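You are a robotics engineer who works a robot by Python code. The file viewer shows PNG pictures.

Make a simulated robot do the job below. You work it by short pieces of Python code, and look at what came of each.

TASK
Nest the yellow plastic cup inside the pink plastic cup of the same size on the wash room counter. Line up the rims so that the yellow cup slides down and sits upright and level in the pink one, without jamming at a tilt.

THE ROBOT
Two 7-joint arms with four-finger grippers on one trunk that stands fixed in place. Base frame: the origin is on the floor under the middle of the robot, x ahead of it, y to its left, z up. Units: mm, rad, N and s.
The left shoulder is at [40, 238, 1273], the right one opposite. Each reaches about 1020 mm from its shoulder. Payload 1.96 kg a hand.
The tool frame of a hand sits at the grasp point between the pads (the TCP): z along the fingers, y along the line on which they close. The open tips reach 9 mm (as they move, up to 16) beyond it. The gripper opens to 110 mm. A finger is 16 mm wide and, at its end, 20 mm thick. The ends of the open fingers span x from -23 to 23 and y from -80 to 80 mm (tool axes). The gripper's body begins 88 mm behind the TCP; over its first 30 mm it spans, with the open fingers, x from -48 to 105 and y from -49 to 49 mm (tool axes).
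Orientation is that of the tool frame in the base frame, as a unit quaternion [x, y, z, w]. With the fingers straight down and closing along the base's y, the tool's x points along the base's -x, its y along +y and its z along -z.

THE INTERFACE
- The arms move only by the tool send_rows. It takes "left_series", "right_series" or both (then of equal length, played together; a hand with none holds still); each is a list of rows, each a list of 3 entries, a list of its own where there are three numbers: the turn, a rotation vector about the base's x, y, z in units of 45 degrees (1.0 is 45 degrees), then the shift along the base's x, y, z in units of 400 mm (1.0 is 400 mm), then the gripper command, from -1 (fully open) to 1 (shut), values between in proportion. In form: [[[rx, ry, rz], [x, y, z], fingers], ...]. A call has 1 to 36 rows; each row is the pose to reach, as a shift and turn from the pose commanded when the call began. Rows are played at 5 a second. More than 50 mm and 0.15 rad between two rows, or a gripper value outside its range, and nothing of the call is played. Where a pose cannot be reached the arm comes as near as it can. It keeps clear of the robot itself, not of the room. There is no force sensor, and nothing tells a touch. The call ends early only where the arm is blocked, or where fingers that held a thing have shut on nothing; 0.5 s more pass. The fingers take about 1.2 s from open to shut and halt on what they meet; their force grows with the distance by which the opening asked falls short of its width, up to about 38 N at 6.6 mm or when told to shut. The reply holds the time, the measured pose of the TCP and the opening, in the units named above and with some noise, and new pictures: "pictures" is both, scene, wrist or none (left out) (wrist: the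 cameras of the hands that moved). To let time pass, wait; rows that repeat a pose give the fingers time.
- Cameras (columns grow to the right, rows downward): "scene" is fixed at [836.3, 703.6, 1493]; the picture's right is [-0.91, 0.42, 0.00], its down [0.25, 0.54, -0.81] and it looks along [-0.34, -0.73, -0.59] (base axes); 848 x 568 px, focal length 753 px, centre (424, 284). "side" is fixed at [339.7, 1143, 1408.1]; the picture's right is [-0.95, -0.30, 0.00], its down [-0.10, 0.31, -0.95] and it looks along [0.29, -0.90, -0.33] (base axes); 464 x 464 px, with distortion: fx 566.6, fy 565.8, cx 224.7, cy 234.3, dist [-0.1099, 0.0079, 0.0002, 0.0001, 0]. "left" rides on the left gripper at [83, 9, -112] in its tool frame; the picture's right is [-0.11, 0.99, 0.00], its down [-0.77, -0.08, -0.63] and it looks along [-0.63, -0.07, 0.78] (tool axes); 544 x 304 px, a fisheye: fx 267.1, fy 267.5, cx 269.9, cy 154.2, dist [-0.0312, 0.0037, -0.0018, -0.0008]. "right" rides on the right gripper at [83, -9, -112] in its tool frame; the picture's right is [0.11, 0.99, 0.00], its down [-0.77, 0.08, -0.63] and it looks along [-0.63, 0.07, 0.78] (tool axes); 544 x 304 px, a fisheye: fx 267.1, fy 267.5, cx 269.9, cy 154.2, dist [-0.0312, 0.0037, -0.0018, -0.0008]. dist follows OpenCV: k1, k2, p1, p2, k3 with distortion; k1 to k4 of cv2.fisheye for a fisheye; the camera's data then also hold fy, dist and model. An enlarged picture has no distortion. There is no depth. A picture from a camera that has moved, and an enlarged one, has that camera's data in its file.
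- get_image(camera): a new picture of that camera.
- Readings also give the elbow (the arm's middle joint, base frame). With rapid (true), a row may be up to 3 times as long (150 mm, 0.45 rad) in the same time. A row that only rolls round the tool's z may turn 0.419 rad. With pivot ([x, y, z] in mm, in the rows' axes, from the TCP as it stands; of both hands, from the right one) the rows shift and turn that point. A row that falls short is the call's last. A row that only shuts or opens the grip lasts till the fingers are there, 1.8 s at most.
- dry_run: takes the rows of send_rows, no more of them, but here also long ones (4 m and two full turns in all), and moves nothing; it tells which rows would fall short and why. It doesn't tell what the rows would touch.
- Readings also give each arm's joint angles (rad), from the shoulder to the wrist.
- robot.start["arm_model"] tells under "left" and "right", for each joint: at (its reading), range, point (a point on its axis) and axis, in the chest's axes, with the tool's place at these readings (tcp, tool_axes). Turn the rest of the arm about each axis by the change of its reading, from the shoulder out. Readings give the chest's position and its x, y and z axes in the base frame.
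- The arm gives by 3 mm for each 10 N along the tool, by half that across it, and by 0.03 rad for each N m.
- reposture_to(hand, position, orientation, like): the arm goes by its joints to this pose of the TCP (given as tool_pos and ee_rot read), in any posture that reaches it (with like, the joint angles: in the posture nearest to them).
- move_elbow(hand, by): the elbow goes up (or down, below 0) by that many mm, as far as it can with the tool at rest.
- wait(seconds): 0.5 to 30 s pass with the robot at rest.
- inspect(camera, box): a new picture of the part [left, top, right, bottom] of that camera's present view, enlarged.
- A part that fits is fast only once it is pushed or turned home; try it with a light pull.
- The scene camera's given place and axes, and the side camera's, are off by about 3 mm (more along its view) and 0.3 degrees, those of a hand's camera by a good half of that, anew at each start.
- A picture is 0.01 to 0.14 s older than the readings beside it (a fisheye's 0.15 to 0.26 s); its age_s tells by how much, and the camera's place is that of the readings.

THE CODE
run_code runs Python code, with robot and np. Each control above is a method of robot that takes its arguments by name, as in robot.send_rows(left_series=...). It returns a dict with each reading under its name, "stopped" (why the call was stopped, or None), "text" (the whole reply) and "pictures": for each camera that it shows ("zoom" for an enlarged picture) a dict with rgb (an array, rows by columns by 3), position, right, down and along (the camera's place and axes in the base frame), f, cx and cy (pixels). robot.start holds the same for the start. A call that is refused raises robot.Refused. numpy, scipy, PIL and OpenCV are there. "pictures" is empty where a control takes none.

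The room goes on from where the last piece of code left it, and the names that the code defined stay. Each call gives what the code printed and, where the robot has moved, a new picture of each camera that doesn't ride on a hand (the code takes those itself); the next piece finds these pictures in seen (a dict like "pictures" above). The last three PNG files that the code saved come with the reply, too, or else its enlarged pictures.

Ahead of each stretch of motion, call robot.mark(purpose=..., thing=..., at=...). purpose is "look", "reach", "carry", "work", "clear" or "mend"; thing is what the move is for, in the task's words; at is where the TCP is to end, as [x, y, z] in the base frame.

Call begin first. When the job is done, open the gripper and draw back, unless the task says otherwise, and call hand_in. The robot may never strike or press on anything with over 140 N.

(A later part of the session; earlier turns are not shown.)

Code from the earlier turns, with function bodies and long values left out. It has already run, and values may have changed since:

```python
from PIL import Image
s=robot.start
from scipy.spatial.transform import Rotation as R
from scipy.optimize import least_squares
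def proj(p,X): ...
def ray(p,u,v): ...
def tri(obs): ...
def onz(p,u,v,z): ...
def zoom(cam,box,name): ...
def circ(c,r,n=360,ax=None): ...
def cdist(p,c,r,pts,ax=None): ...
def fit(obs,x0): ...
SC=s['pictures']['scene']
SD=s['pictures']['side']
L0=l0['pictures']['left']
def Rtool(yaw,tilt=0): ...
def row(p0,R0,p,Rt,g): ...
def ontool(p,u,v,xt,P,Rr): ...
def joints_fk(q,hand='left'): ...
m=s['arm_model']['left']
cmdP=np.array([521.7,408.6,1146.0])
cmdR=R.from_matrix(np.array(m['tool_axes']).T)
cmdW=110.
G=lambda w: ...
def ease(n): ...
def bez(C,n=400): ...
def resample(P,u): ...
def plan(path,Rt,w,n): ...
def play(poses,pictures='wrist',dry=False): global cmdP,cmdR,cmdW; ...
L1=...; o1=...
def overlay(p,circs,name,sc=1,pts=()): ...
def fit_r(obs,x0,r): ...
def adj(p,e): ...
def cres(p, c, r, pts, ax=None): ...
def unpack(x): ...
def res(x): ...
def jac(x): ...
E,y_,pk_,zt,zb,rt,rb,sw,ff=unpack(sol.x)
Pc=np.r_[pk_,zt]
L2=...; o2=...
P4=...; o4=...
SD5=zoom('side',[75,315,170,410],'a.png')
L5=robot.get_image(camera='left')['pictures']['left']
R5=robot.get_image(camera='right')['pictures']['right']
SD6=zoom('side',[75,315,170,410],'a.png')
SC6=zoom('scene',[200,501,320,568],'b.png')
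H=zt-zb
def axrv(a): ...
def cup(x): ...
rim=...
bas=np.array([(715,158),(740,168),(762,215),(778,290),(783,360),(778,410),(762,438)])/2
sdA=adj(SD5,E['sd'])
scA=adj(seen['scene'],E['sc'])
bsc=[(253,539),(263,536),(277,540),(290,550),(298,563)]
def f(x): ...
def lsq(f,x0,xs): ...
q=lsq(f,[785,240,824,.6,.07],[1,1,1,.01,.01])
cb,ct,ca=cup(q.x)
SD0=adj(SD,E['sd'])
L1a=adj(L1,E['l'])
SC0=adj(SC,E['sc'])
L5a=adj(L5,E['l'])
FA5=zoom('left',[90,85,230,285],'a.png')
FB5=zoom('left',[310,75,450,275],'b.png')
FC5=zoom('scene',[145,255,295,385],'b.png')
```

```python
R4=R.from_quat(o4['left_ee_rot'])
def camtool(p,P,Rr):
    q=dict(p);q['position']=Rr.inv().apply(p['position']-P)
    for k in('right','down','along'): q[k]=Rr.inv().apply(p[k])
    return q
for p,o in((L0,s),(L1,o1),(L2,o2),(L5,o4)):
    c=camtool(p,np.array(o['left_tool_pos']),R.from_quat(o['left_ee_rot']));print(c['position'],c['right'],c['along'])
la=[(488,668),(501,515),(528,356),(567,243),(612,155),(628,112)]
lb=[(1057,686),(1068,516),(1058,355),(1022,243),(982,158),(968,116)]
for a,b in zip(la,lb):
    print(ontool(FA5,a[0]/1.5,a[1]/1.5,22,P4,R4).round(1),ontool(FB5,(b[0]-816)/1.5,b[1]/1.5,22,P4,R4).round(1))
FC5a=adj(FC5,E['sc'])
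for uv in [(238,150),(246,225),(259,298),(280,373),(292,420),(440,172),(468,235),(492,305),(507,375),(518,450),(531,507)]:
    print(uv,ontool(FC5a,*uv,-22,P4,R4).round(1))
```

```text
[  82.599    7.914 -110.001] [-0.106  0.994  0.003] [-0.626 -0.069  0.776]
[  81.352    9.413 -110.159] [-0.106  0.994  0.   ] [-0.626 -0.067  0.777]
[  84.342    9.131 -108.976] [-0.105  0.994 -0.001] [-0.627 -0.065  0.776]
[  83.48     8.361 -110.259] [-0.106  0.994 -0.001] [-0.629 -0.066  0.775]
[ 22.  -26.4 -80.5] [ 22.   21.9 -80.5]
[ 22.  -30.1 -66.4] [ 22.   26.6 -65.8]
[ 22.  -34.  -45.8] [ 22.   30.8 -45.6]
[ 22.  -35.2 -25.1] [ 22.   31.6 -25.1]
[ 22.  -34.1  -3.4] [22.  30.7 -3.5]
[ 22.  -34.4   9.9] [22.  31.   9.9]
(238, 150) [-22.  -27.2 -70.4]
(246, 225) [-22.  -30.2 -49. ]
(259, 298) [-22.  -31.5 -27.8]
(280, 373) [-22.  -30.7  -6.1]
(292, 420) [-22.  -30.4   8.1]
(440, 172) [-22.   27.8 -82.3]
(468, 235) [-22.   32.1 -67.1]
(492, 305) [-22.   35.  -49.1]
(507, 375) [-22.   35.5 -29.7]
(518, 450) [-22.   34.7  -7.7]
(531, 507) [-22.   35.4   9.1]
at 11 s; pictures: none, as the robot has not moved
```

```python
def grasp_pose(ct,ca,lean,roll,down=23,d=7):
    # tool x toward the mouth; lean = angle of the fingers from the normal to the cup's axis
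    n=np.array([0,0,-1.])-ca*np.dot([0,0,-1.],ca);n/=np.linalg.norm(n)
    y=np.cross(n,ca)
    Rb=R.from_matrix(np.c_[ca,y,n])
    Rr=Rb*R.from_euler('x',roll,degrees=True)*R.from_euler('y',lean,degrees=True)
    return ct-ca*down+Rr.apply([0,0,d]),Rr
sh=np.array([40,238.3,1273.])
for lean in (14,16,18,20):
  for roll in (0,4):
    P,Rr=grasp_pose(ct,ca,lean,roll)
    w=P-Rr.apply([0,0,228]);
    print(lean,roll,P.round(1),'z',Rr.apply([0,0,1]).round(2),'wrist',np.linalg.norm(w-sh).round(0),'tips',[(P+Rr.apply([-21,y,12.5])).round(0) for y in(-40,40)],'outer',(P+Rr.apply([23,68,5])).round(0))
PG,RGG=grasp_pose(ct,ca,18,4)
def place_pose(az,rimz,PG,RGG,ct,ca,xy):
    a_t=RGG.inv().apply(ca);c_t=RGG.inv().apply(ct-PG)
    n_t=np.array([0,0,1.])-a_t*a_t[2];n_t/=np.linalg.norm(n_t)
    n=np.array([np.cos(np.radians(az)),np.sin(np.radians(az)),0]);up=np.array([0,0,1.])
    Rr=R.from_matrix(np.c_[up,np.cross(n,up),n]@np.c_[a_t,np.cross(n_t,a_t),n_t].T)
    return np.r_[xy,rimz]-Rr.apply(c_t),Rr
def ik(P,Rr,q0):
    T0=np.eye(4);T0[:3,:3]=np.array(m['tool_axes']).T;T0[:3,3]=m['tcp']
    def f(q):
        T=joints_fk(q)@T0
        return np.r_[(T[:3,3]+[0,0,1273]-P),200*(R.from_matrix(T[:3,:3])*Rr.inv()).as_rotvec(),2*(q-q0)]
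    lo,hi=np.array(m['range']).T
    r=least_squares(f,np.clip(q0,lo+1e-3,hi-1e-3),bounds=(lo,hi));return r.x,np.linalg.norm(r.fun[:6])
def slerp(Ra,Rb,u): return R.from_rotvec((Rb*Ra.inv()).as_rotvec()*u)*Ra
pre=PG-RGG.apply([0,0,75])
for az in (-20,0,20,40):
    key=[(np.array([785,170,985]),Rtool(-20)),(np.array([795,230,950]),slerp(Rtool(-20),RGG,.5)),(pre,RGG),(PG,RGG),(PG+[0,0,30],RGG)]
    Pu,Ru=place_pose(az,915,PG,RGG,ct,ca,[800,210])
    key+=[((key[-1][0]+Pu)/2+[0,0,20],slerp(RGG,Ru,.5)),(Pu,Ru),place_pose(az,1000,PG,RGG,ct,ca,pk_),place_pose(az,942,PG,RGG,ct,ca,pk_)]
    print(az,play([(p,r,86) for p,r in key],dry=True))
    qq=np.array(o4['left_joint angles']);pp,rr=cmdP,cmdR
    for p,r in key:
        for u in (.25,.5,.75,1): qq,e=ik(pp+(p-pp)*u,slerp(rr,r,u),qq)
        pp,rr=p,r
        q3=qq.copy();q3[3:]=m['at'][3:]
        print('  ',p.round(0),qq.round(2),round(e,1),((joints_fk(q3)@np.r_[m['point'][3],1])[:3]+[0,0,1273]).round(0))
```

```text
14 0 [834.9 287.7 822.2] z [ 0.23  0.21 -0.95] wrist 778.0 tips [array([796., 307., 804.]), array([849., 247., 804.])] outer [897. 252. 825.]
14 4 [834.6 288.1 822.2] z [ 0.19  0.26 -0.95] wrist 787.0 tips [array([795., 308., 807.]), array([848., 249., 801.])] outer [897. 253. 820.]
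16 0 [835.  287.9 822.2] z [ 0.26  0.23 -0.94] wrist 773.0 tips [array([797., 308., 803.]), array([850., 248., 803.])] outer [898. 252. 825.]
16 4 [834.7 288.2 822.3] z [ 0.21  0.28 -0.94] wrist 783.0 tips [array([796., 309., 806.]), array([849., 249., 801.])] outer [897. 253. 821.]
18 0 [835.2 288.  822.3] z [ 0.28  0.25 -0.93] wrist 769.0 tips [array([798., 308., 803.]), array([851., 248., 803.])] outer [898. 252. 826.]
18 4 [834.9 288.4 822.3] z [ 0.24  0.3  -0.92] wrist 779.0 tips [array([796., 309., 806.]), array([850., 250., 800.])] outer [898. 253. 822.]
20 0 [835.4 288.2 822.4] z [ 0.31  0.27 -0.91] wrist 765.0 tips [array([798., 309., 802.]), array([851., 249., 802.])] outer [898. 253. 827.]
20 4 [835.1 288.5 822.4] z [ 0.26  0.32 -0.91] wrist 775.0 tips [array([797., 310., 805.]), array([850., 250., 800.])] outer [898. 253. 823.]
-20 left hand would fall short: row 6 (row 6: the arm is stretched; short by 55.0 mm and 5.48 rad; another posture of the arm reaches the last pose)
   [785 170 985] [ 1.41  0.25 -1.33  0.8   1.96 -1.96  0.82] 0.0 [ 472.  316. 1210.]
   [795 230 950] [ 1.37  0.24 -1.35  0.75  1.75 -1.98 -0.24] 0.0 [ 470.  313. 1191.]
   [817. 266. 892.] [ 1.29  0.31 -1.43  0.86  1.44 -1.67 -1.32] 0.0 [ 455.  344. 1157.]
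   [835. 288. 822.] [ 1.23  0.19 -1.44  0.5   1.35 -1.41 -1.59] 0.0 [ 457.  290. 1129.]
   [835. 288. 852.] [ 1.26  0.24 -1.43  0.61  1.38 -1.5  -1.51] 0.0 [ 458.  312. 1142.]
   [821. 248. 893.] [ 1.08  0.59 -1.51  1.42  0.27 -1.1  -1.05] 0.0 [ 382.  456. 1092.]
   [806. 208. 894.] [ 0.95  0.5  -1.7   1.01 -1.21 -1.16  0.03] 0.0 [ 367.  420. 1034.]
   [774.  96. 979.] [ 1.01  0.49 -1.64  1.4  -0.92 -1.13 -0.46] 0.0 [ 382.  419. 1055.]
   [774.  96. 921.] [ 0.95  0.43 -1.66  1.24 -1.02 -1.17 -0.31] 0.0 [ 375.  393. 1027.]
0 left hand would fall short: row 6 (row 6: the arm is stretched; short by 54.0 mm and 5.568 rad; another posture of the arm reaches the last pose)
   [785 170 985] [ 1.41  0.25 -1.33  0.8   1.96 -1.96  0.82] 0.0 [ 472.  316. 1210.]
   [795 230 950] [ 1.37  0.24 -1.35  0.75  1.75 -1.98 -0.24] 0.0 [ 470.  313. 1191.]
   [817. 266. 892.] [ 1.29  0.31 -1.43  0.86  1.44 -1.67 -1.32] 0.0 [ 455.  344. 1157.]
   [835. 288. 822.] [ 1.23  0.19 -1.44  0.5   1.35 -1.41 -1.59] 0.0 [ 457.  290. 1129.]
   [835. 288. 852.] [ 1.26  0.24 -1.43  0.61  1.38 -1.5  -1.51] 0.0 [ 458.  312. 1142.]
   [821. 249. 893.] [ 1.13  0.51 -1.59  1.37  0.41 -1.37 -0.91] 0.0 [ 404.  424. 1100.]
   [807. 210. 894.] [ 0.99  0.42 -1.81  1.08 -0.62 -1.47 -0.25] 0.0 [ 386.  387. 1038.]
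   [775.  98. 979.] [ 1.05  0.37 -1.74  1.39 -0.44 -1.6  -0.57] 0.0 [ 405.  370. 1058.]
   [775.  98. 921.] [ 0.98  0.32 -1.76  1.23 -0.51 -1.59 -0.45] 0.0 [ 395.  345. 1029.]
20 left hand would fall short: row 6 (row 6: the arm is stretched; short by 53.0 mm and 5.637 rad; another posture of the arm reaches the last pose)
   [785 170 985] [ 1.41  0.25 -1.33  0.8   1.96 -1.96  0.82] 0.0 [ 472.  316. 1210.]
   [795 230 950] [ 1.37  0.24 -1.35  0.75  1.75 -1.98 -0.24] 0.0 [ 470.  313. 1191.]
   [817. 266. 892.] [ 1.29  0.31 -1.43  0.86  1.44 -1.67 -1.32] 0.0 [ 455.  344. 1157.]
   [835. 288. 822.] [ 1.23  0.19 -1.44  0.5   1.35 -1.41 -1.59] 0.0 [ 457.  290. 1129.]
   [835. 288. 852.] [ 1.26  0.24 -1.43  0.61  1.38 -1.5  -1.51] 0.0 [ 458.  312. 1142.]
   [821. 250. 893.] [ 1.16  0.41 -1.63  1.28  0.56 -1.61 -0.8 ] 0.0 [ 424.  385. 1106.]
   [806. 212. 894.] [ 1.02  0.27 -1.86  0.98 -0.15 -1.81 -0.29] 0.0 [ 405.  325. 1036.]
   [774. 101. 979.] [ 1.07  0.22 -1.75  1.26 -0.05 -2.02 -0.5 ] 0.0 [ 422.  301. 1055.]
   [774. 101. 921.] [ 1.    0.15 -1.79  1.08 -0.09 -1.97 -0.41] 0.0 [ 408.  274. 1028.]
40 every row is in reach
   [785 170 985] [ 1.41  0.25 -1.33  0.8   1.96 -1.96  0.82] 0.0 [ 472.  316. 1210.]
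   [795 230 950] [ 1.37  0.24 -1.35  0.75  1.75 -1.98 -0.24] 0.0 [ 470.  313. 1191.]
   [817. 266. 892.] [ 1.29  0.31 -1.43  0.86  1.44 -1.67 -1.32] 0.0 [ 455.  344. 1157.]
   [835. 288. 822.] [ 1.23  0.19 -1.44  0.5   1.35 -1.41 -1.59] 0.0 [ 457.  290. 1129.]
   [835. 288. 852.] [ 1.26  0.24 -1.43  0.61  1.38 -1.5  -1.51] 0.0 [ 458.  312. 1142.]
   [820. 251. 893.] [ 1.19  0.31 -1.66  1.14  0.73 -1.79 -0.72] 0.0 [ 439.  341. 1109.]
   [805. 214. 894.] [ 1.02  0.06 -1.89  0.65  0.22 -2.01 -0.25] 0.0 [ 412.  232. 1031.]
   [773. 103. 979.] [ 1.06  0.03 -1.72  0.97  0.29 -2.35 -0.35] 0.0 [ 425.  218. 1054.]
   [773. 103. 921.] [ 1.   -0.06 -1.79  0.73  0.26 -2.22 -0.29] 0.0 [ 407.  180. 1031.]
at 11 s; pictures: scene, side
```

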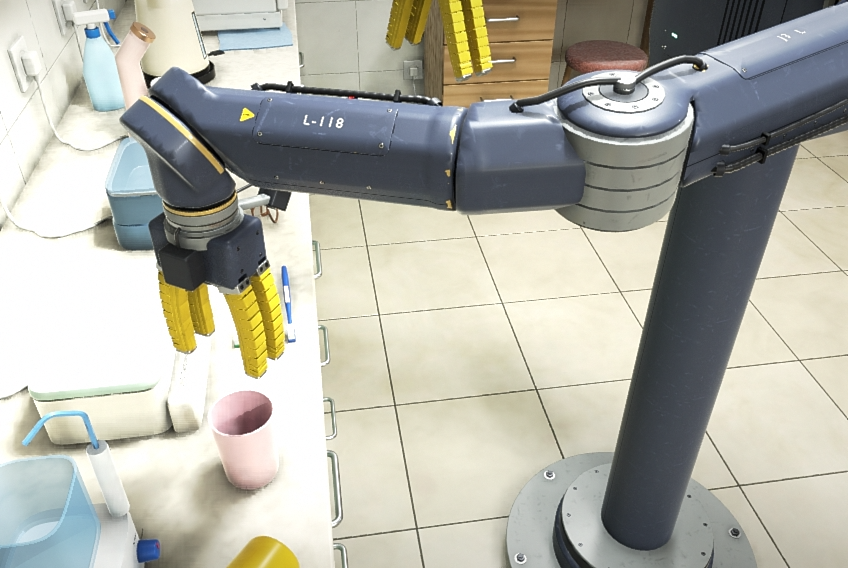

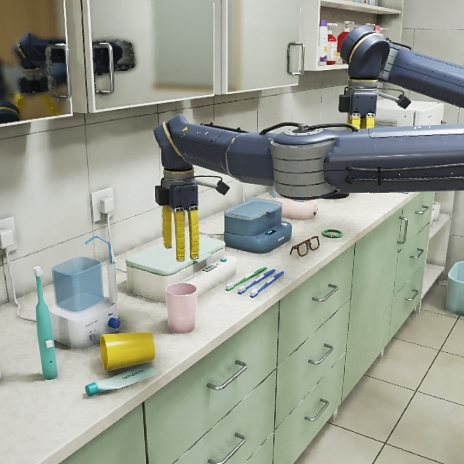

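```python
def mkrows(poses):
    rows=[];prev=np.zeros(3)
    for p,r,w in poses:
        v=(r*cmdR.inv()).as_rotvec();n=np.linalg.norm(v)
        if n>1e-6:
            v2=v*(1-2*np.pi/n)
            if np.linalg.norm(v2-prev)<np.linalg.norm(v-prev): v=v2
        prev=v;rows.append([(v/(np.pi/4)).tolist(),((np.array(p,float)-cmdP)/400).tolist(),G(w)])
    return rows
def play(poses,pictures='wrist',dry=False):
    global cmdP,cmdR,cmdW
    rows=mkrows(poses)
    if dry: return robot.dry_run(left_series=rows)['text']
    o=robot.send_rows(left_series=rows,pictures=pictures)
    cmdP,cmdR,cmdW=np.array(poses[-1][0],float),poses[-1][1],poses[-1][2]
    print('stopped',o['stopped']);print('\n'.join(l for l in o['text'].split('\n') if not l.startswith(('right','chest'))))
    print('cmd',cmdP,'rot err deg',np.degrees((R.from_quat(o['left_ee_rot'])*cmdR.inv()).as_rotvec()).round(2))
    return o
def trap(n,a=.2):
    t=np.linspace(0,1,2001);v=np.minimum(1,np.minimum(t,1-t)/a);c=np.cumsum(v);c/=c[-1]
    return np.interp(np.arange(1,n+1)/n,t,c)
def steps(ps):
    Ps=[cmdP]+[p for p,_,_ in ps];Rs=[cmdR]+[r for _,r,_ in ps]
    return max(np.linalg.norm(a-b) for a,b in zip(Ps,Ps[1:])),max((b*a.inv()).magnitude() for a,b in zip(Rs,Rs[1:]))
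def handpts(w):
    o=w/2+25
    L=[(x,sy*(49+(o-49)*min(1,f*1.4)),-88+f*96) for x in(-23,0,23) for sy in(-1,1) for f in np.linspace(0,1,6)]
    L+=[(x,y,z) for x in(-55,0,50) for y in(-50,0,50) for z in(-88,-130,-180,-230,-280)]
    L+=[(x,y,z) for x in(80,118) for y in(-20,40) for z in(-88,-120,-155)]
    return np.array(L,float)
def cyl(X,c,r,ztop):
    return np.hypot(np.maximum(0,np.linalg.norm(X[:,:2]-c,axis=1)-r),np.maximum(0,X[:,2]-ztop)).min()
OB=dict(brush=([938,361],15,1026),handle=([906,151],13,1010),pink=(pk_,36,890),switch=([913,238],8,827),knob=([893,181],13,840))
def clear(ps):
    return {k:round(min(cyl(p+r.apply(handpts(max(w,68))),*v) for p,r,w in ps)) for k,v in OB.items()}
pre=PG-RGG.apply([0,0,75])
yawE=-138.5;tiltE=(RGG*Rtool(yawE).inv()).as_rotvec()
n=27;u=trap(n,.16)
Pp=resample(bez([cmdP,[770,170,995],PG-RGG.apply([0,0,170]),pre]),u)
ps=[(Pp[i],R.from_rotvec(tiltE*u[i])*Rtool(40+(yawE-40)*u[i]),63+(88-63)*min(1,u[i]*2)) for i in range(n)]
print(steps(ps),clear(ps),clear([(PG,RGG,88)]))
Pu,Ru=place_pose(0,915,PG,RGG,ct,ca,[800,210])
rest=[(PG,RGG),(PG+[0,0,30],RGG),((PG+Pu)/2+[0,0,35],slerp(RGG,Ru,.5)),(Pu,Ru),place_pose(0,1000,PG,RGG,ct,ca,pk_),place_pose(0,942,PG,RGG,ct,ca,pk_)]
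t=play(ps+[(p,r,88) for p,r in rest],dry=True);print(t)
if 'every row' in t and min(clear(ps).values())>20:
    robot.mark(purpose='mend',thing='yellow plastic cup',at=PG.tolist())
    o5=play(ps)
    L6=robot.get_image(camera='left')['pictures']['left']
    overlay(L6,[(cb,rb,axrv(ca)),(ct,rt,axrv(ca))],'a.png',2,[[913,238,820]])
```

```text
(np.float64(9.681553280785662), 0.13881814535091225) {'brush': 61, 'handle': 56, 'pink': 61, 'switch': 66, 'knob': 48} {'brush': 41, 'handle': 69, 'pink': 58, 'switch': 13, 'knob': 37}
every row is in reach
stopped None
time_s: 16.4
left_tool_pos: [817.4, 265.6, 891.5]
left_ee_rot: [0.918, 0.345, 0.167, -0.103]
left_grip_width: 87.8
left_joint angles: [1.276, 0.309, -1.396, 0.852, 1.422, -1.689, -1.318]
left_elbow: [454.6, 339.5, 1152.6]
left joints allow a turn about the tool's z of: [1.571, -4.363]
cmd [816.984 265.861 891.606] rot err deg [0.2  0.14 0.22]
at 16 s; pictures: scene, side, a.png
```

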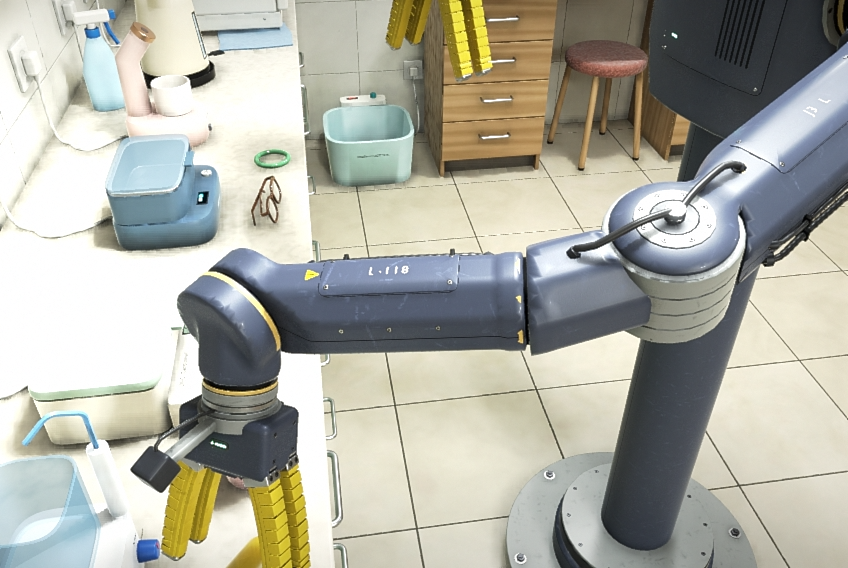

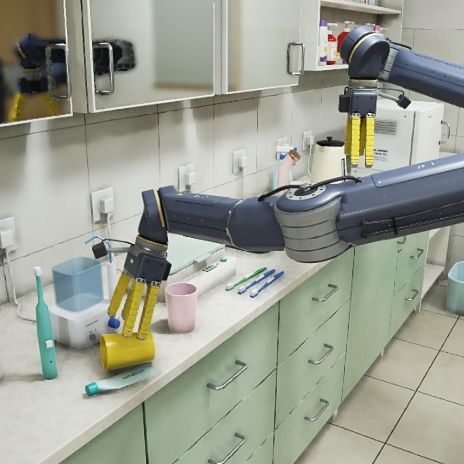

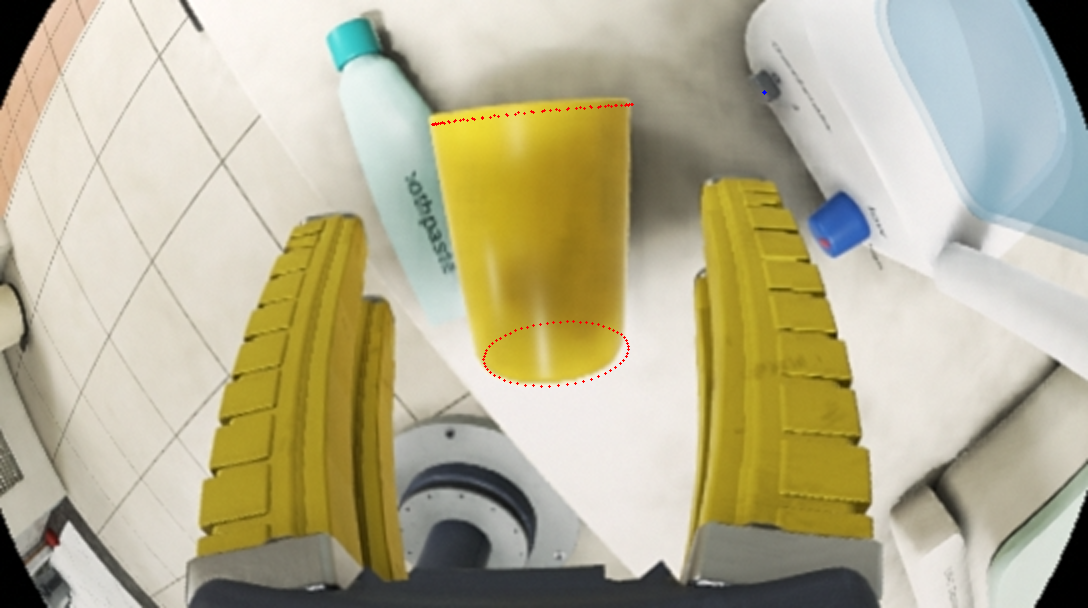

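```python
LC6=zoom('left',[190,35,345,205],'a.png');overlay(LC6,[(cb,rb,axrv(ca)),(ct,rt,axrv(ca))],'a.png',2)
LT6=zoom('left',[150,0,260,170],'b.png');Image.fromarray(LT6['rgb']).resize((1088,1088),Image.LANCZOS).save('b.png')
LS6=zoom('left',[355,10,445,135],'c.png')
P5=np.array(o5['left_tool_pos']);R5_=R.from_quat(o5['left_ee_rot']);print(camtool(L6,P5,R5_)['position'])
```

```text
[  81.082    9.332 -111.236]
at 16 s; pictures: a.png, b.png, c.png
```

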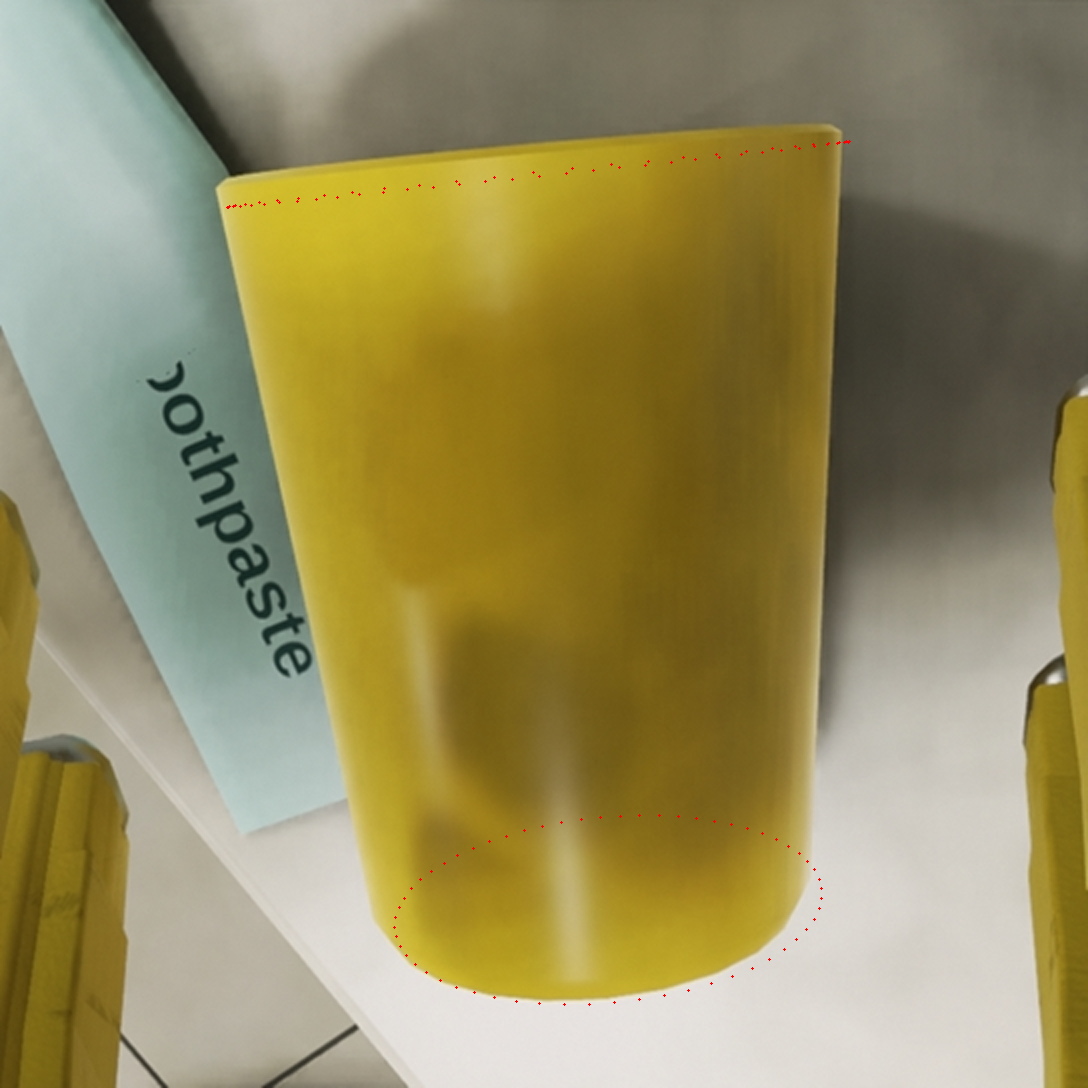

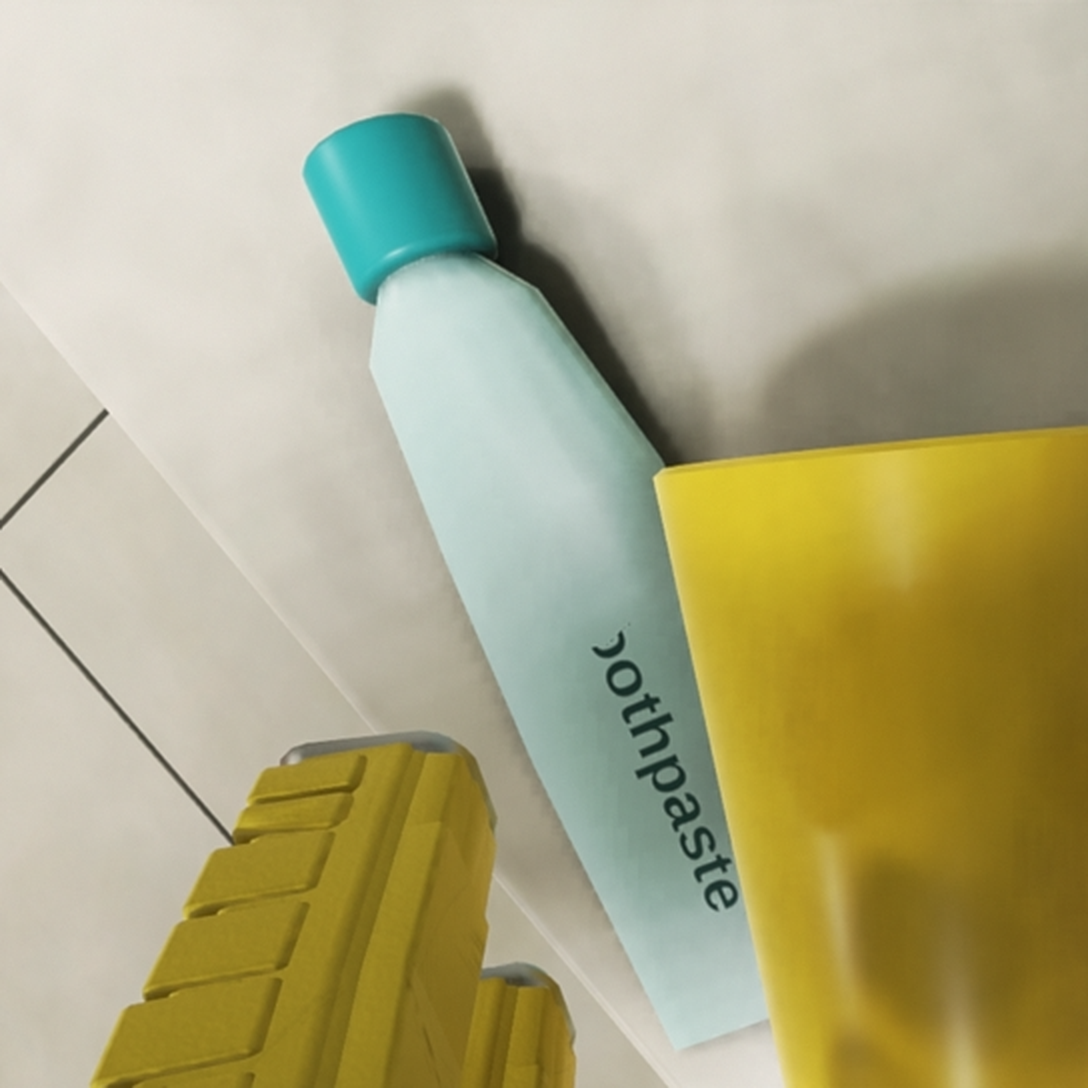

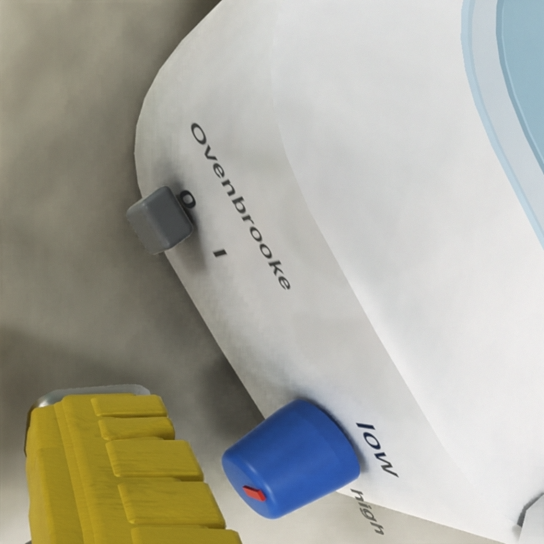

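```python
CT=np.array([82.8,10.,-111.])
def fixcam(p,P,Rr):
    q=dict(p);q['position']=P+Rr.apply(CT);return q
Pm=(P5+cmdP)/2
c6=fixcam(LC6,Pm,R5_);t6=fixcam(LT6,Pm,R5_);s6=fixcam(LS6,Pm,R5_)
print('o',tri([(c6,183/2,411/2),(sdA,499/2,600/2)]))
print('p',tri([(c6,233/2,525/2),(sdA,571/2,568/2)]))
print('e',tri([(c6,294/2,660/2),(sdA,662/2,532/2)]))
print('tail',tri([(c6,245/2,835/2),(sdA,822/2,560/2)]))
print('switch face top-left',tri([(s6,136,208),(sdA,166/2,205/2)]),'top-right',tri([(s6,164,251),(sdA,209/2,192/2)]))
print('knob mark',tri([(s6,254,493),(sdA,424/2,73/2)]))
def sil(p,b,t,pts):
    # signed distance of rays from the cone's side
    a=(t-b)/np.linalg.norm(t-b);out=[]
    for uv in pts:
        d=ray(p,*uv);ss=np.linspace(0.5,1.5,2001)*np.linalg.norm((b+t)/2-p['position'])
        X=p['position']+ss[:,None]*d-b;h=X@a;r=np.linalg.norm(X-h[:,None]*a,axis=1)
        out.append((r-(rb+.4+(rt-rb-.4)*h/H)).min())
    return np.array(out)
rim6=np.array([(216,190),(400,168),(520,155),(700,141),(843,133)])/2
bas6=np.array([(410,966),(490,994),(570,1000),(660,990),(755,957)])/2
sid6=np.array([(225,235),(262,400),(306,600),(350,800),(841,200),(832,400),(823,600),(813,800)])/2
sidS=np.array([(320,186),(500,173),(690,160),(350,537),(550,489),(730,447)])/2
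def f(x):
    b,t,a=cup(x);return np.r_[.5*cres(sdA,t,rt,rim,axrv(a)),.5*cres(sdA,b,rb,bas,axrv(a)),.5*sil(sdA,b,t,sidS),[np.dot(np.cross(a,np.cross(ray(c6,*uv),a))*0+ (c6['position']+ray(c6,*uv)*np.dot(t-c6['position'],ray(c6,*uv))-t),a) for uv in rim6[[0,-1]]],cres(c6,b,rb,bas6,axrv(a)),sil(c6,b,t,sid6)]
q2=lsq(f,q.x,[1,1,1,.01,.01]);print(q2.x,np.degrees(q2.x[3:]),np.std(q2.fun),q2.fun[-15:])
cb2,ct2,ca2=cup(q2.x);print(cb2,ct2,ca2)
print('in tool',R5_.inv().apply(ct2-Pm),R5_.inv().apply(cb2-Pm))
for lean,roll,d in((18,4,7),(16,2,7),(15,0,7)):
    P,Rr=grasp_pose(ct2,ca2,lean,roll,24,d);w=P-Rr.apply([0,0,228])
    print(lean,roll,P.round(1),'wrist',np.linalg.norm(w-sh).round(0),'tips',[(P+Rr.apply([x,y,12.5])).round(0) for x in (-21,21) for y in(-40,40)],'outer',(P+Rr.apply([23,68,5])).round(0))
```

```text
o (array([794.078, 328.123, 803.006]), [np.float64(1.7705183074327677), np.float64(1.770518307432727)])
p (array([785.113, 313.55 , 803.06 ]), [np.float64(1.4029355271256585), np.float64(1.4029355271257324)])
e (array([773.667, 295.279, 802.348]), [np.float64(1.2722699072577746), np.float64(1.272269907257845)])
tail (array([742.48 , 286.415, 796.323]), [np.float64(1.2262500118534665), np.float64(1.2262500118535526)])
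switch face top-left (array([912.568, 246.563, 827.751]), [np.float64(0.5595669953112379), np.float64(0.5595669953115942)]) top-right (array([909.721, 235.152, 825.34 ]), [np.float64(1.345793565295201), np.float64(1.3457935652953177)])
knob mark (array([882.845, 185.452, 833.171]), [np.float64(1.181342229387239), np.float64(1.181342229387229)])
[780.638 241.187 824.139   0.72    0.072] [41.269  4.105] 0.6791844450483202 [ 1.875  1.263 -0.498 -0.812 -0.785 -0.739 -0.59  -0.155 -0.146 -0.033
  0.092  0.491  0.25  -0.014 -0.435]
[780.638 241.187 824.139] [851.033 302.963 830.861] [0.75  0.658 0.072]
in tool [23.281 -0.504 75.318] [-65.969  -1.244  46.149]
18 4 [834.7 289.3 822.7] wrist 778.0 tips [array([796., 310., 806.]), array([849., 251., 800.]), array([826., 335., 822.]), array([879., 276., 816.])] outer [897. 254. 822.]
16 2 [834.7 288.9 822.6] wrist 778.0 tips [array([796., 309., 805.]), array([849., 249., 802.]), array([826., 335., 819.]), array([879., 275., 817.])] outer [897. 253. 823.]
15 0 [834.8 288.7 822.5] wrist 775.0 tips [array([797., 308., 804.]), array([849., 248., 804.]), array([826., 335., 818.]), array([879., 274., 818.])] outer [897. 253. 825.]
at 16 s; pictures: none, as the robot has not moved
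```

```python
PG,RGG=grasp_pose(ct2,ca2,18,4,23,7)
ps=plan(bez([cmdP,PG-RGG.apply([0,0,55]),PG-RGG.apply([0,0,30]),PG]),RGG,87,8)
ps+=[(PG,RGG,87.),(PG,RGG,0.)]
print(PG,steps(ps),clear(ps))
t=play(ps,dry=True);print(t)
if 'every row' in t:
    robot.mark(purpose='mend',thing='yellow plastic cup',at=PG.tolist())
    o6=play(ps)
    L7=robot.get_image(camera='left')['pictures']['left']
    Image.fromarray(L7['rgb']).resize((1088,608),Image.LANCZOS).save('a.png')
    LC7=zoom('left',[160,65,380,285],'b.png')
    B=zoom('side',[70,295,190,415],'c.png');overlay(adj(B,E['sd']),[(cb,rb,axrv(ca)),(ct,rt,axrv(ca))],'c.png',2)
```

```text
[835.463 289.917 822.745] (np.float64(13.8191224872829), 0.000831782939253294) {'brush': 39, 'handle': 63, 'pink': 59, 'switch': 14, 'knob': 37}
every row is in reach
stopped None
time_s: 19.6
left_tool_pos: [833.7, 291.9, 827.1]
left_ee_rot: [0.92, 0.339, 0.165, -0.109]
left_grip_width: 72.4
left_joint angles: [1.223, 0.185, -1.384, 0.483, 1.316, -1.44, -1.602]
left_elbow: [457.7, 287.6, 1130.2]
left joints allow a turn about the tool's z of: [1.396, -4.538]
cmd [835.463 289.917 822.745] rot err deg [ 0.92  0.62 -0.11]
at 20 s; pictures: scene, side, a.png, b.png, c.png
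```

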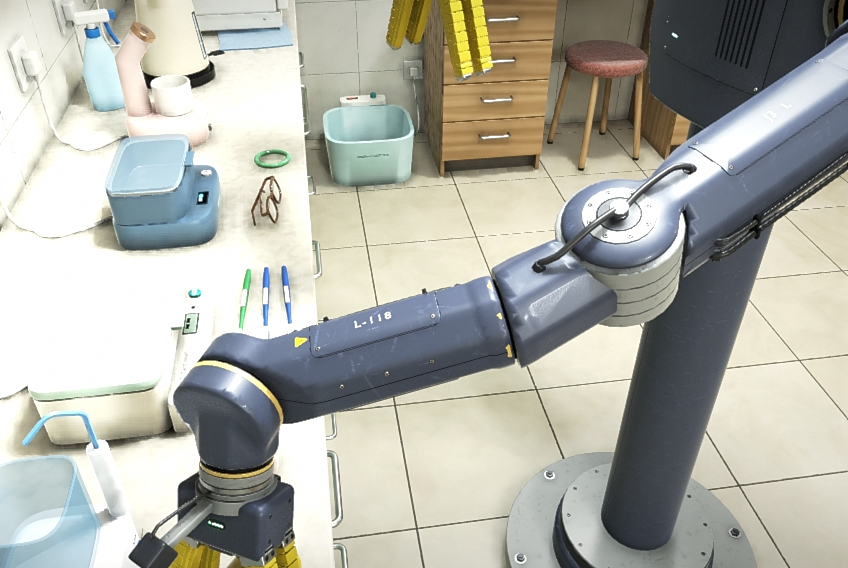

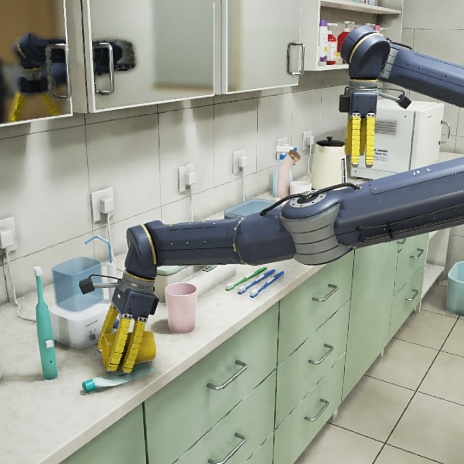

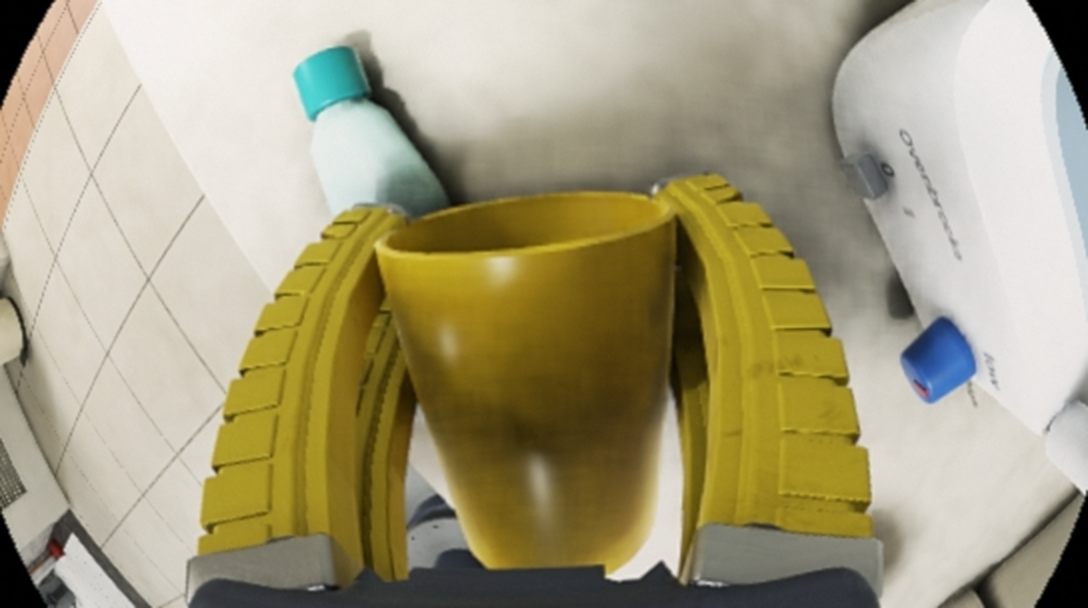

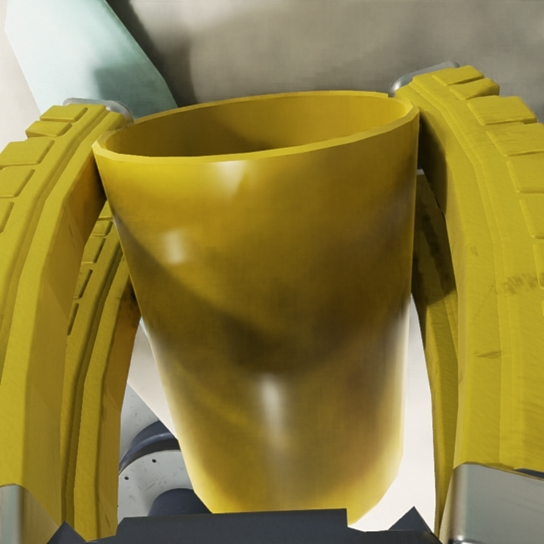

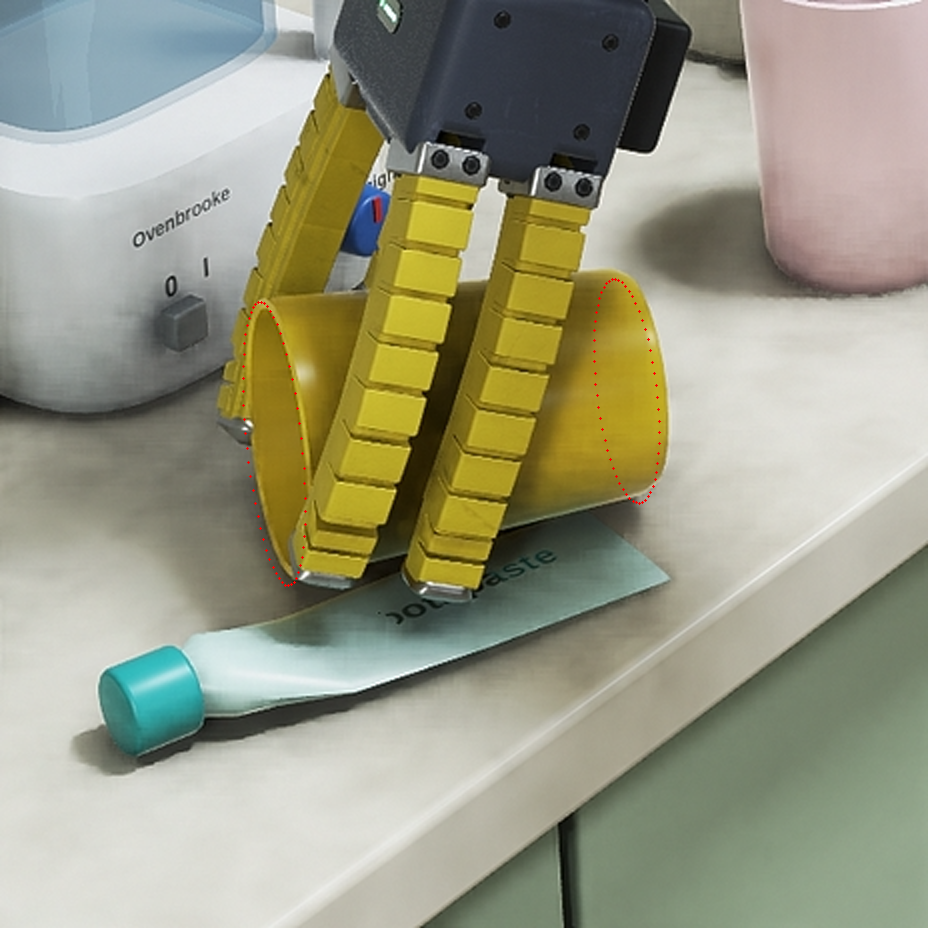

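```python
P6=np.array(o6['left_tool_pos']);R6=R.from_quat(o6['left_ee_rot'])
c7=fixcam(LC7,P6,R6);B7=adj(B,E['sd'])
rim7=np.array([(93,146),(120,127),(180,107),(250,95),(320,90),(385,92),(419,107),(385,132),(320,149),(250,159),(180,163),(120,160)],float)
sid7=np.array([(106,195),(133,290),(160,380),(184,465),(417,160),(412,280),(407,370),(403,450)],float)
rimS=np.array([(262,297),(247,335),(250,420),(262,500),(285,570),(290,350),(303,430)])/2
basS=np.array([(625,271),(650,310),(665,380),(667,440),(655,485)])/2
sidS=np.array([(300,294),(360,289),(590,271),(520,525),(620,500)])/2
def f(x):
    b,t,a=cup(x);return np.r_[.5*cres(B7,t,rt,rimS,axrv(a)),.5*cres(B7,b,rb,basS,axrv(a)),.5*sil(B7,b,t,sidS),cres(c7,t,rt,rim7,axrv(a)),sil(c7,b,t,sid7)]
q3=lsq(f,q2.x+[0,0,3,0,0],[1,1,1,.01,.01]);print(q3.x,np.degrees(q3.x[3:]),np.std(q3.fun),q3.fun.round(1))
cb3,ct3,ca3=cup(q3.x)
print('in tool',R6.inv().apply(ct3-P6),R6.inv().apply(cb3-P6),R6.inv().apply(ca3))
def f(x):
    b,t,a=cup(x);return np.r_[cres(c7,t,rt,rim7,axrv(a)),sil(c7,b,t,sid7)]
q4=lsq(f,q3.x,[1,1,1,.01,.01]);b_,t_,a_=cup(q4.x);print('wrist only',R6.inv().apply(t_-P6),R6.inv().apply(b_-P6),R6.inv().apply(a_),np.std(q4.fun))
overlay(c7,[(cb3,rb,axrv(ca3)),(ct3,rt,axrv(ca3))],'a.png',2)
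overlay(B7,[(cb3,rb,axrv(ca3)),(ct3,rt,axrv(ca3))],'b.png',2,[P6+R6.apply([x*sw[0],-sw[1],z]) for x in(-1,1) for z in sw[2:]])
```

```text
[778.049 242.509 828.69    0.726   0.059] [41.605  3.404] 0.4118332415446948 [ 0.1 -0.4 -0.6 -0.6 -0.7  0.6  0.3  0.4  0.9  0.9  0.8  0.3 -0.1 -0.1
 -0.2  0.  -0.1 -0.3 -0.1  0.6  0.7  0.6  0.7  0.1 -0.1 -0.1 -0.2 -0.3
 -0.2 -0.1  0.1  0.1  0.3  0.   0.2  0.1  0.1]
in tool [20.585 -0.705  0.721] [-68.256   0.03  -29.668] [ 0.946 -0.008  0.324]
wrist only [21.159 -0.575  0.424] [-67.831   0.062 -29.529] [ 0.948 -0.007  0.319] 0.2193947680217425
at 20 s; pictures: a.png, b.png
```

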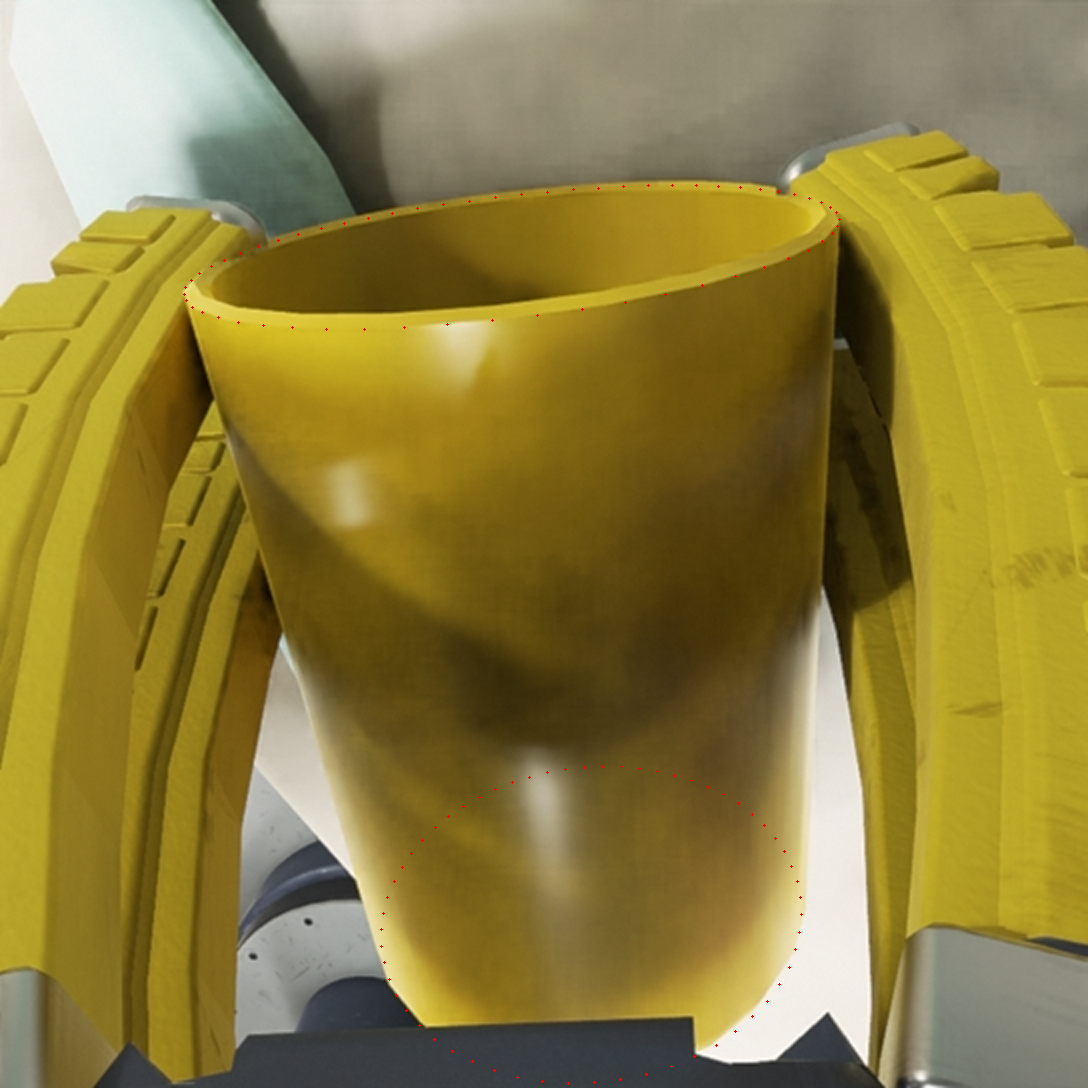

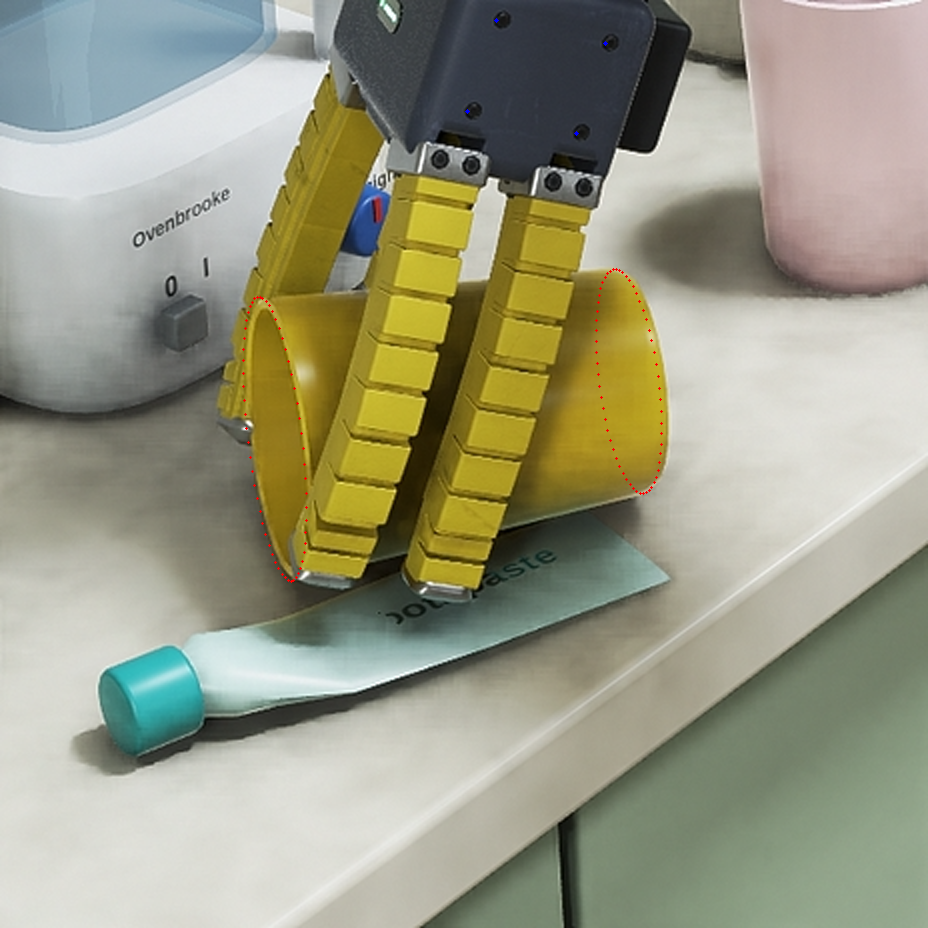

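```python
c_t=np.array([21.,-.6,.5]);a_t=np.array([.947,-.007,.321]);a_t/=np.linalg.norm(a_t)
def upright(az,rimc):
    n_t=np.array([0,0,1.])-a_t*a_t[2];n_t/=np.linalg.norm(n_t)
    n=np.array([np.cos(np.radians(az)),np.sin(np.radians(az)),0]);up=np.array([0,0,1.])
    Rr=R.from_matrix(np.c_[up,np.cross(n,up),n]@np.c_[a_t,np.cross(n_t,a_t),n_t].T)
    return np.array(rimc,float)-Rr.apply(c_t),Rr
def cuppts(): return np.vstack([circ(c_t,rt,24,axrv(a_t)),circ(c_t-a_t*97,rb+.5,24,axrv(a_t))])
def cclear(ps):
    out=[]
    for p,r,w in ps:
        X=p+r.apply(handpts(72));C=p+r.apply(cuppts())
        e=(728.9+.2955*(X[:,1]-260.7)-X[:,0])*.959
        out.append((np.hypot(np.maximum(e,0),np.maximum(X[:,2]-794,0)).min(),C[:,2].min()-794,cyl(C,pk_,36,890),cyl(X,pk_,36,890)))
    return np.array(out).round(0)
AZ=5
Pu,Ru=upright(AZ,[793,215,945])
n=20;u=trap(n,.25)
Pp=resample(bez([cmdP,cmdP+[-6,-8,50],[815,250,900],Pu]),u)
ur=np.clip((u-.12)/.88,0,1);ur=.5*ur+.5*ur*ur*(3-2*ur)
ps=[(Pp[i],slerp(cmdR,Ru,ur[i]),0.) for i in range(n)]
print(steps(ps),clear(ps));cc=cclear(ps);print(cc.T)
t=play(ps,dry=True);print(t)
if 'every row' in t and cc[:,2:].min()>20 and steps(ps)[1]<.15:
    robot.mark(purpose='mend',thing='yellow plastic cup',at=Pu.tolist())
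    o7=play(ps)
    L8=robot.get_image(camera='left')['pictures']['left']
    P7=np.array(o7['left_tool_pos']);R7=R.from_quat(o7['left_ee_rot'])
    def held(P,Rr):
        a=Rr.apply(a_t);t=P+Rr.apply(c_t);return [(t,rt,axrv(a)),(t-a*H,rb,axrv(a)),(Pc,rt)]
    LC8=zoom('left',[160,65,380,285],'a.png');overlay(fixcam(LC8,P7,R7),held(P7,R7),'a.png',2)
    A=zoom('scene',[150,370,400,568],'b.png');overlay(adj(A,E['sc']),held(P7,R7),'b.png')
    B=zoom('side',[110,250,230,370],'c.png');overlay(adj(B,E['sd']),held(P7,R7),'c.png',2)
```

```text
(np.float64(9.056523756568602), 0.15466222097574844) {'brush': 39, 'handle': 64, 'pink': 23, 'switch': 23, 'knob': 44}
[[ 9. 12. 16. 23. 30. 39. 47. 51. 55. 60. 66. 71. 64. 57. 51. 44. 40. 38.
  37. 37.]
 [ 1.  4.  8. 14. 19. 21. 22. 22. 22. 22. 23. 25. 28. 32. 38. 44. 48. 51.
  53. 54.]
 [85. 85. 84. 82. 80. 77. 74. 72. 70. 69. 68. 67. 66. 64. 62. 60. 57. 55.
  54. 53.]
 [60. 61. 62. 64. 60. 54. 48. 43. 40. 38. 39. 39. 40. 38. 34. 30. 26. 24.
  22. 22.]]
every row is in reach
at 20 s; pictures: scene, side
```

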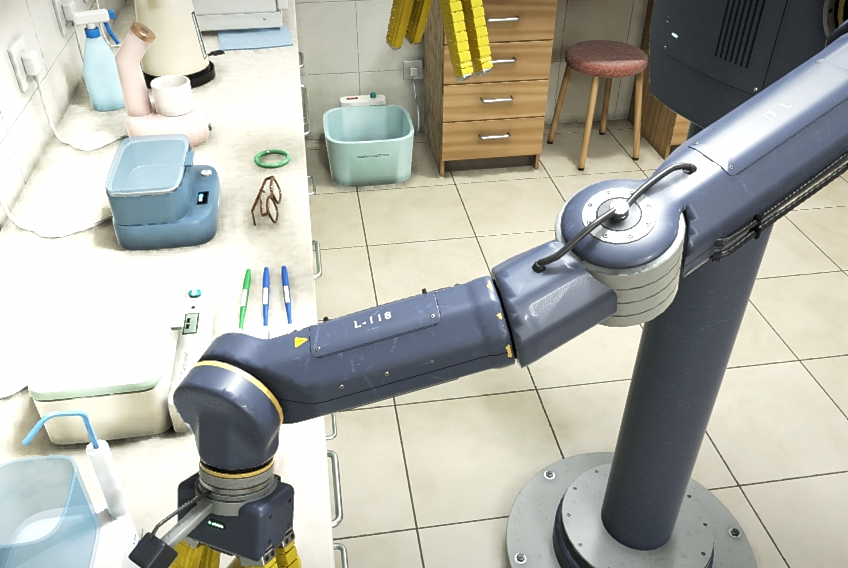

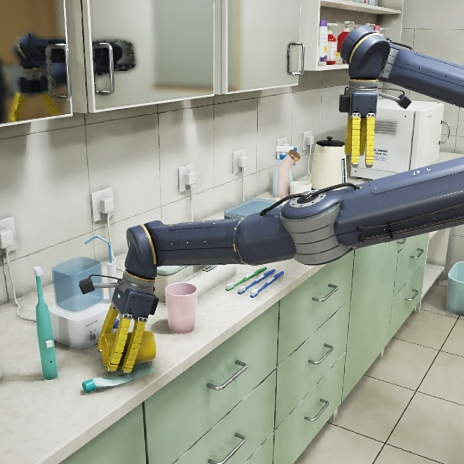

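```python
Pu,Ru=upright(AZ,[795,220,950])
n=23;u=trap(n,.25)
Pp=resample(bez([cmdP,cmdP+[-6,-8,55],[818,255,905],Pu]),u)
ur=np.clip((u-.12)/.88,0,1);ur=.5*ur+.5*ur*ur*(3-2*ur)
ps=[(Pp[i],slerp(cmdR,Ru,ur[i]),0.) for i in range(n)]
print(steps(ps),clear(ps));cc=cclear(ps);print(cc.min(0))
def held(P,Rr):
    a=Rr.apply(a_t);t=P+Rr.apply(c_t);return [(t,rt,axrv(a)),(t-a*H,rb,axrv(a)),(Pc,rt)]
t=play(ps,dry=True);print(t)
if 'every row' in t and cc[:,2:].min()>20 and steps(ps)[1]<.15:
    robot.mark(purpose='mend',thing='yellow plastic cup',at=Pu.tolist())
    o7=play(ps)
    P7=np.array(o7['left_tool_pos']);R7=R.from_quat(o7['left_ee_rot'])
    LC8=zoom('left',[160,65,380,285],'a.png');overlay(fixcam(LC8,P7,R7),held(P7,R7),'a.png',2)
    A=zoom('scene',[150,370,400,568],'b.png');overlay(adj(A,E['sc']),held(P7,R7),'b.png')
    B=zoom('side',[110,250,230,370],'c.png');overlay(adj(B,E['sd']),held(P7,R7),'c.png',2)
```

```text
(np.float64(7.942801903983868), 0.1348154413121732) {'brush': 39, 'handle': 66, 'pink': 28, 'switch': 23, 'knob': 45}
[ 9.  1. 59. 27.]
every row is in reach
stopped None
time_s: 24.6
left_tool_pos: [801.6, 220.6, 929.8]
left_ee_rot: [0.582, 0.026, 0.812, -0.04]
left_grip_width: 72.4
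left_joint angles: [1.018, 0.457, -1.766, 1.204, -0.51, -1.552, -0.372]
left_elbow: [387.7, 405.6, 1049.7]
left joints allow a turn about the tool's z of: [3.142, -3.665]
cmd [801.284 220.103 929.947] rot err deg [-0.15 -0.04  0.33]
at 25 s; pictures: scene, side, a.png, b.png, c.png
```

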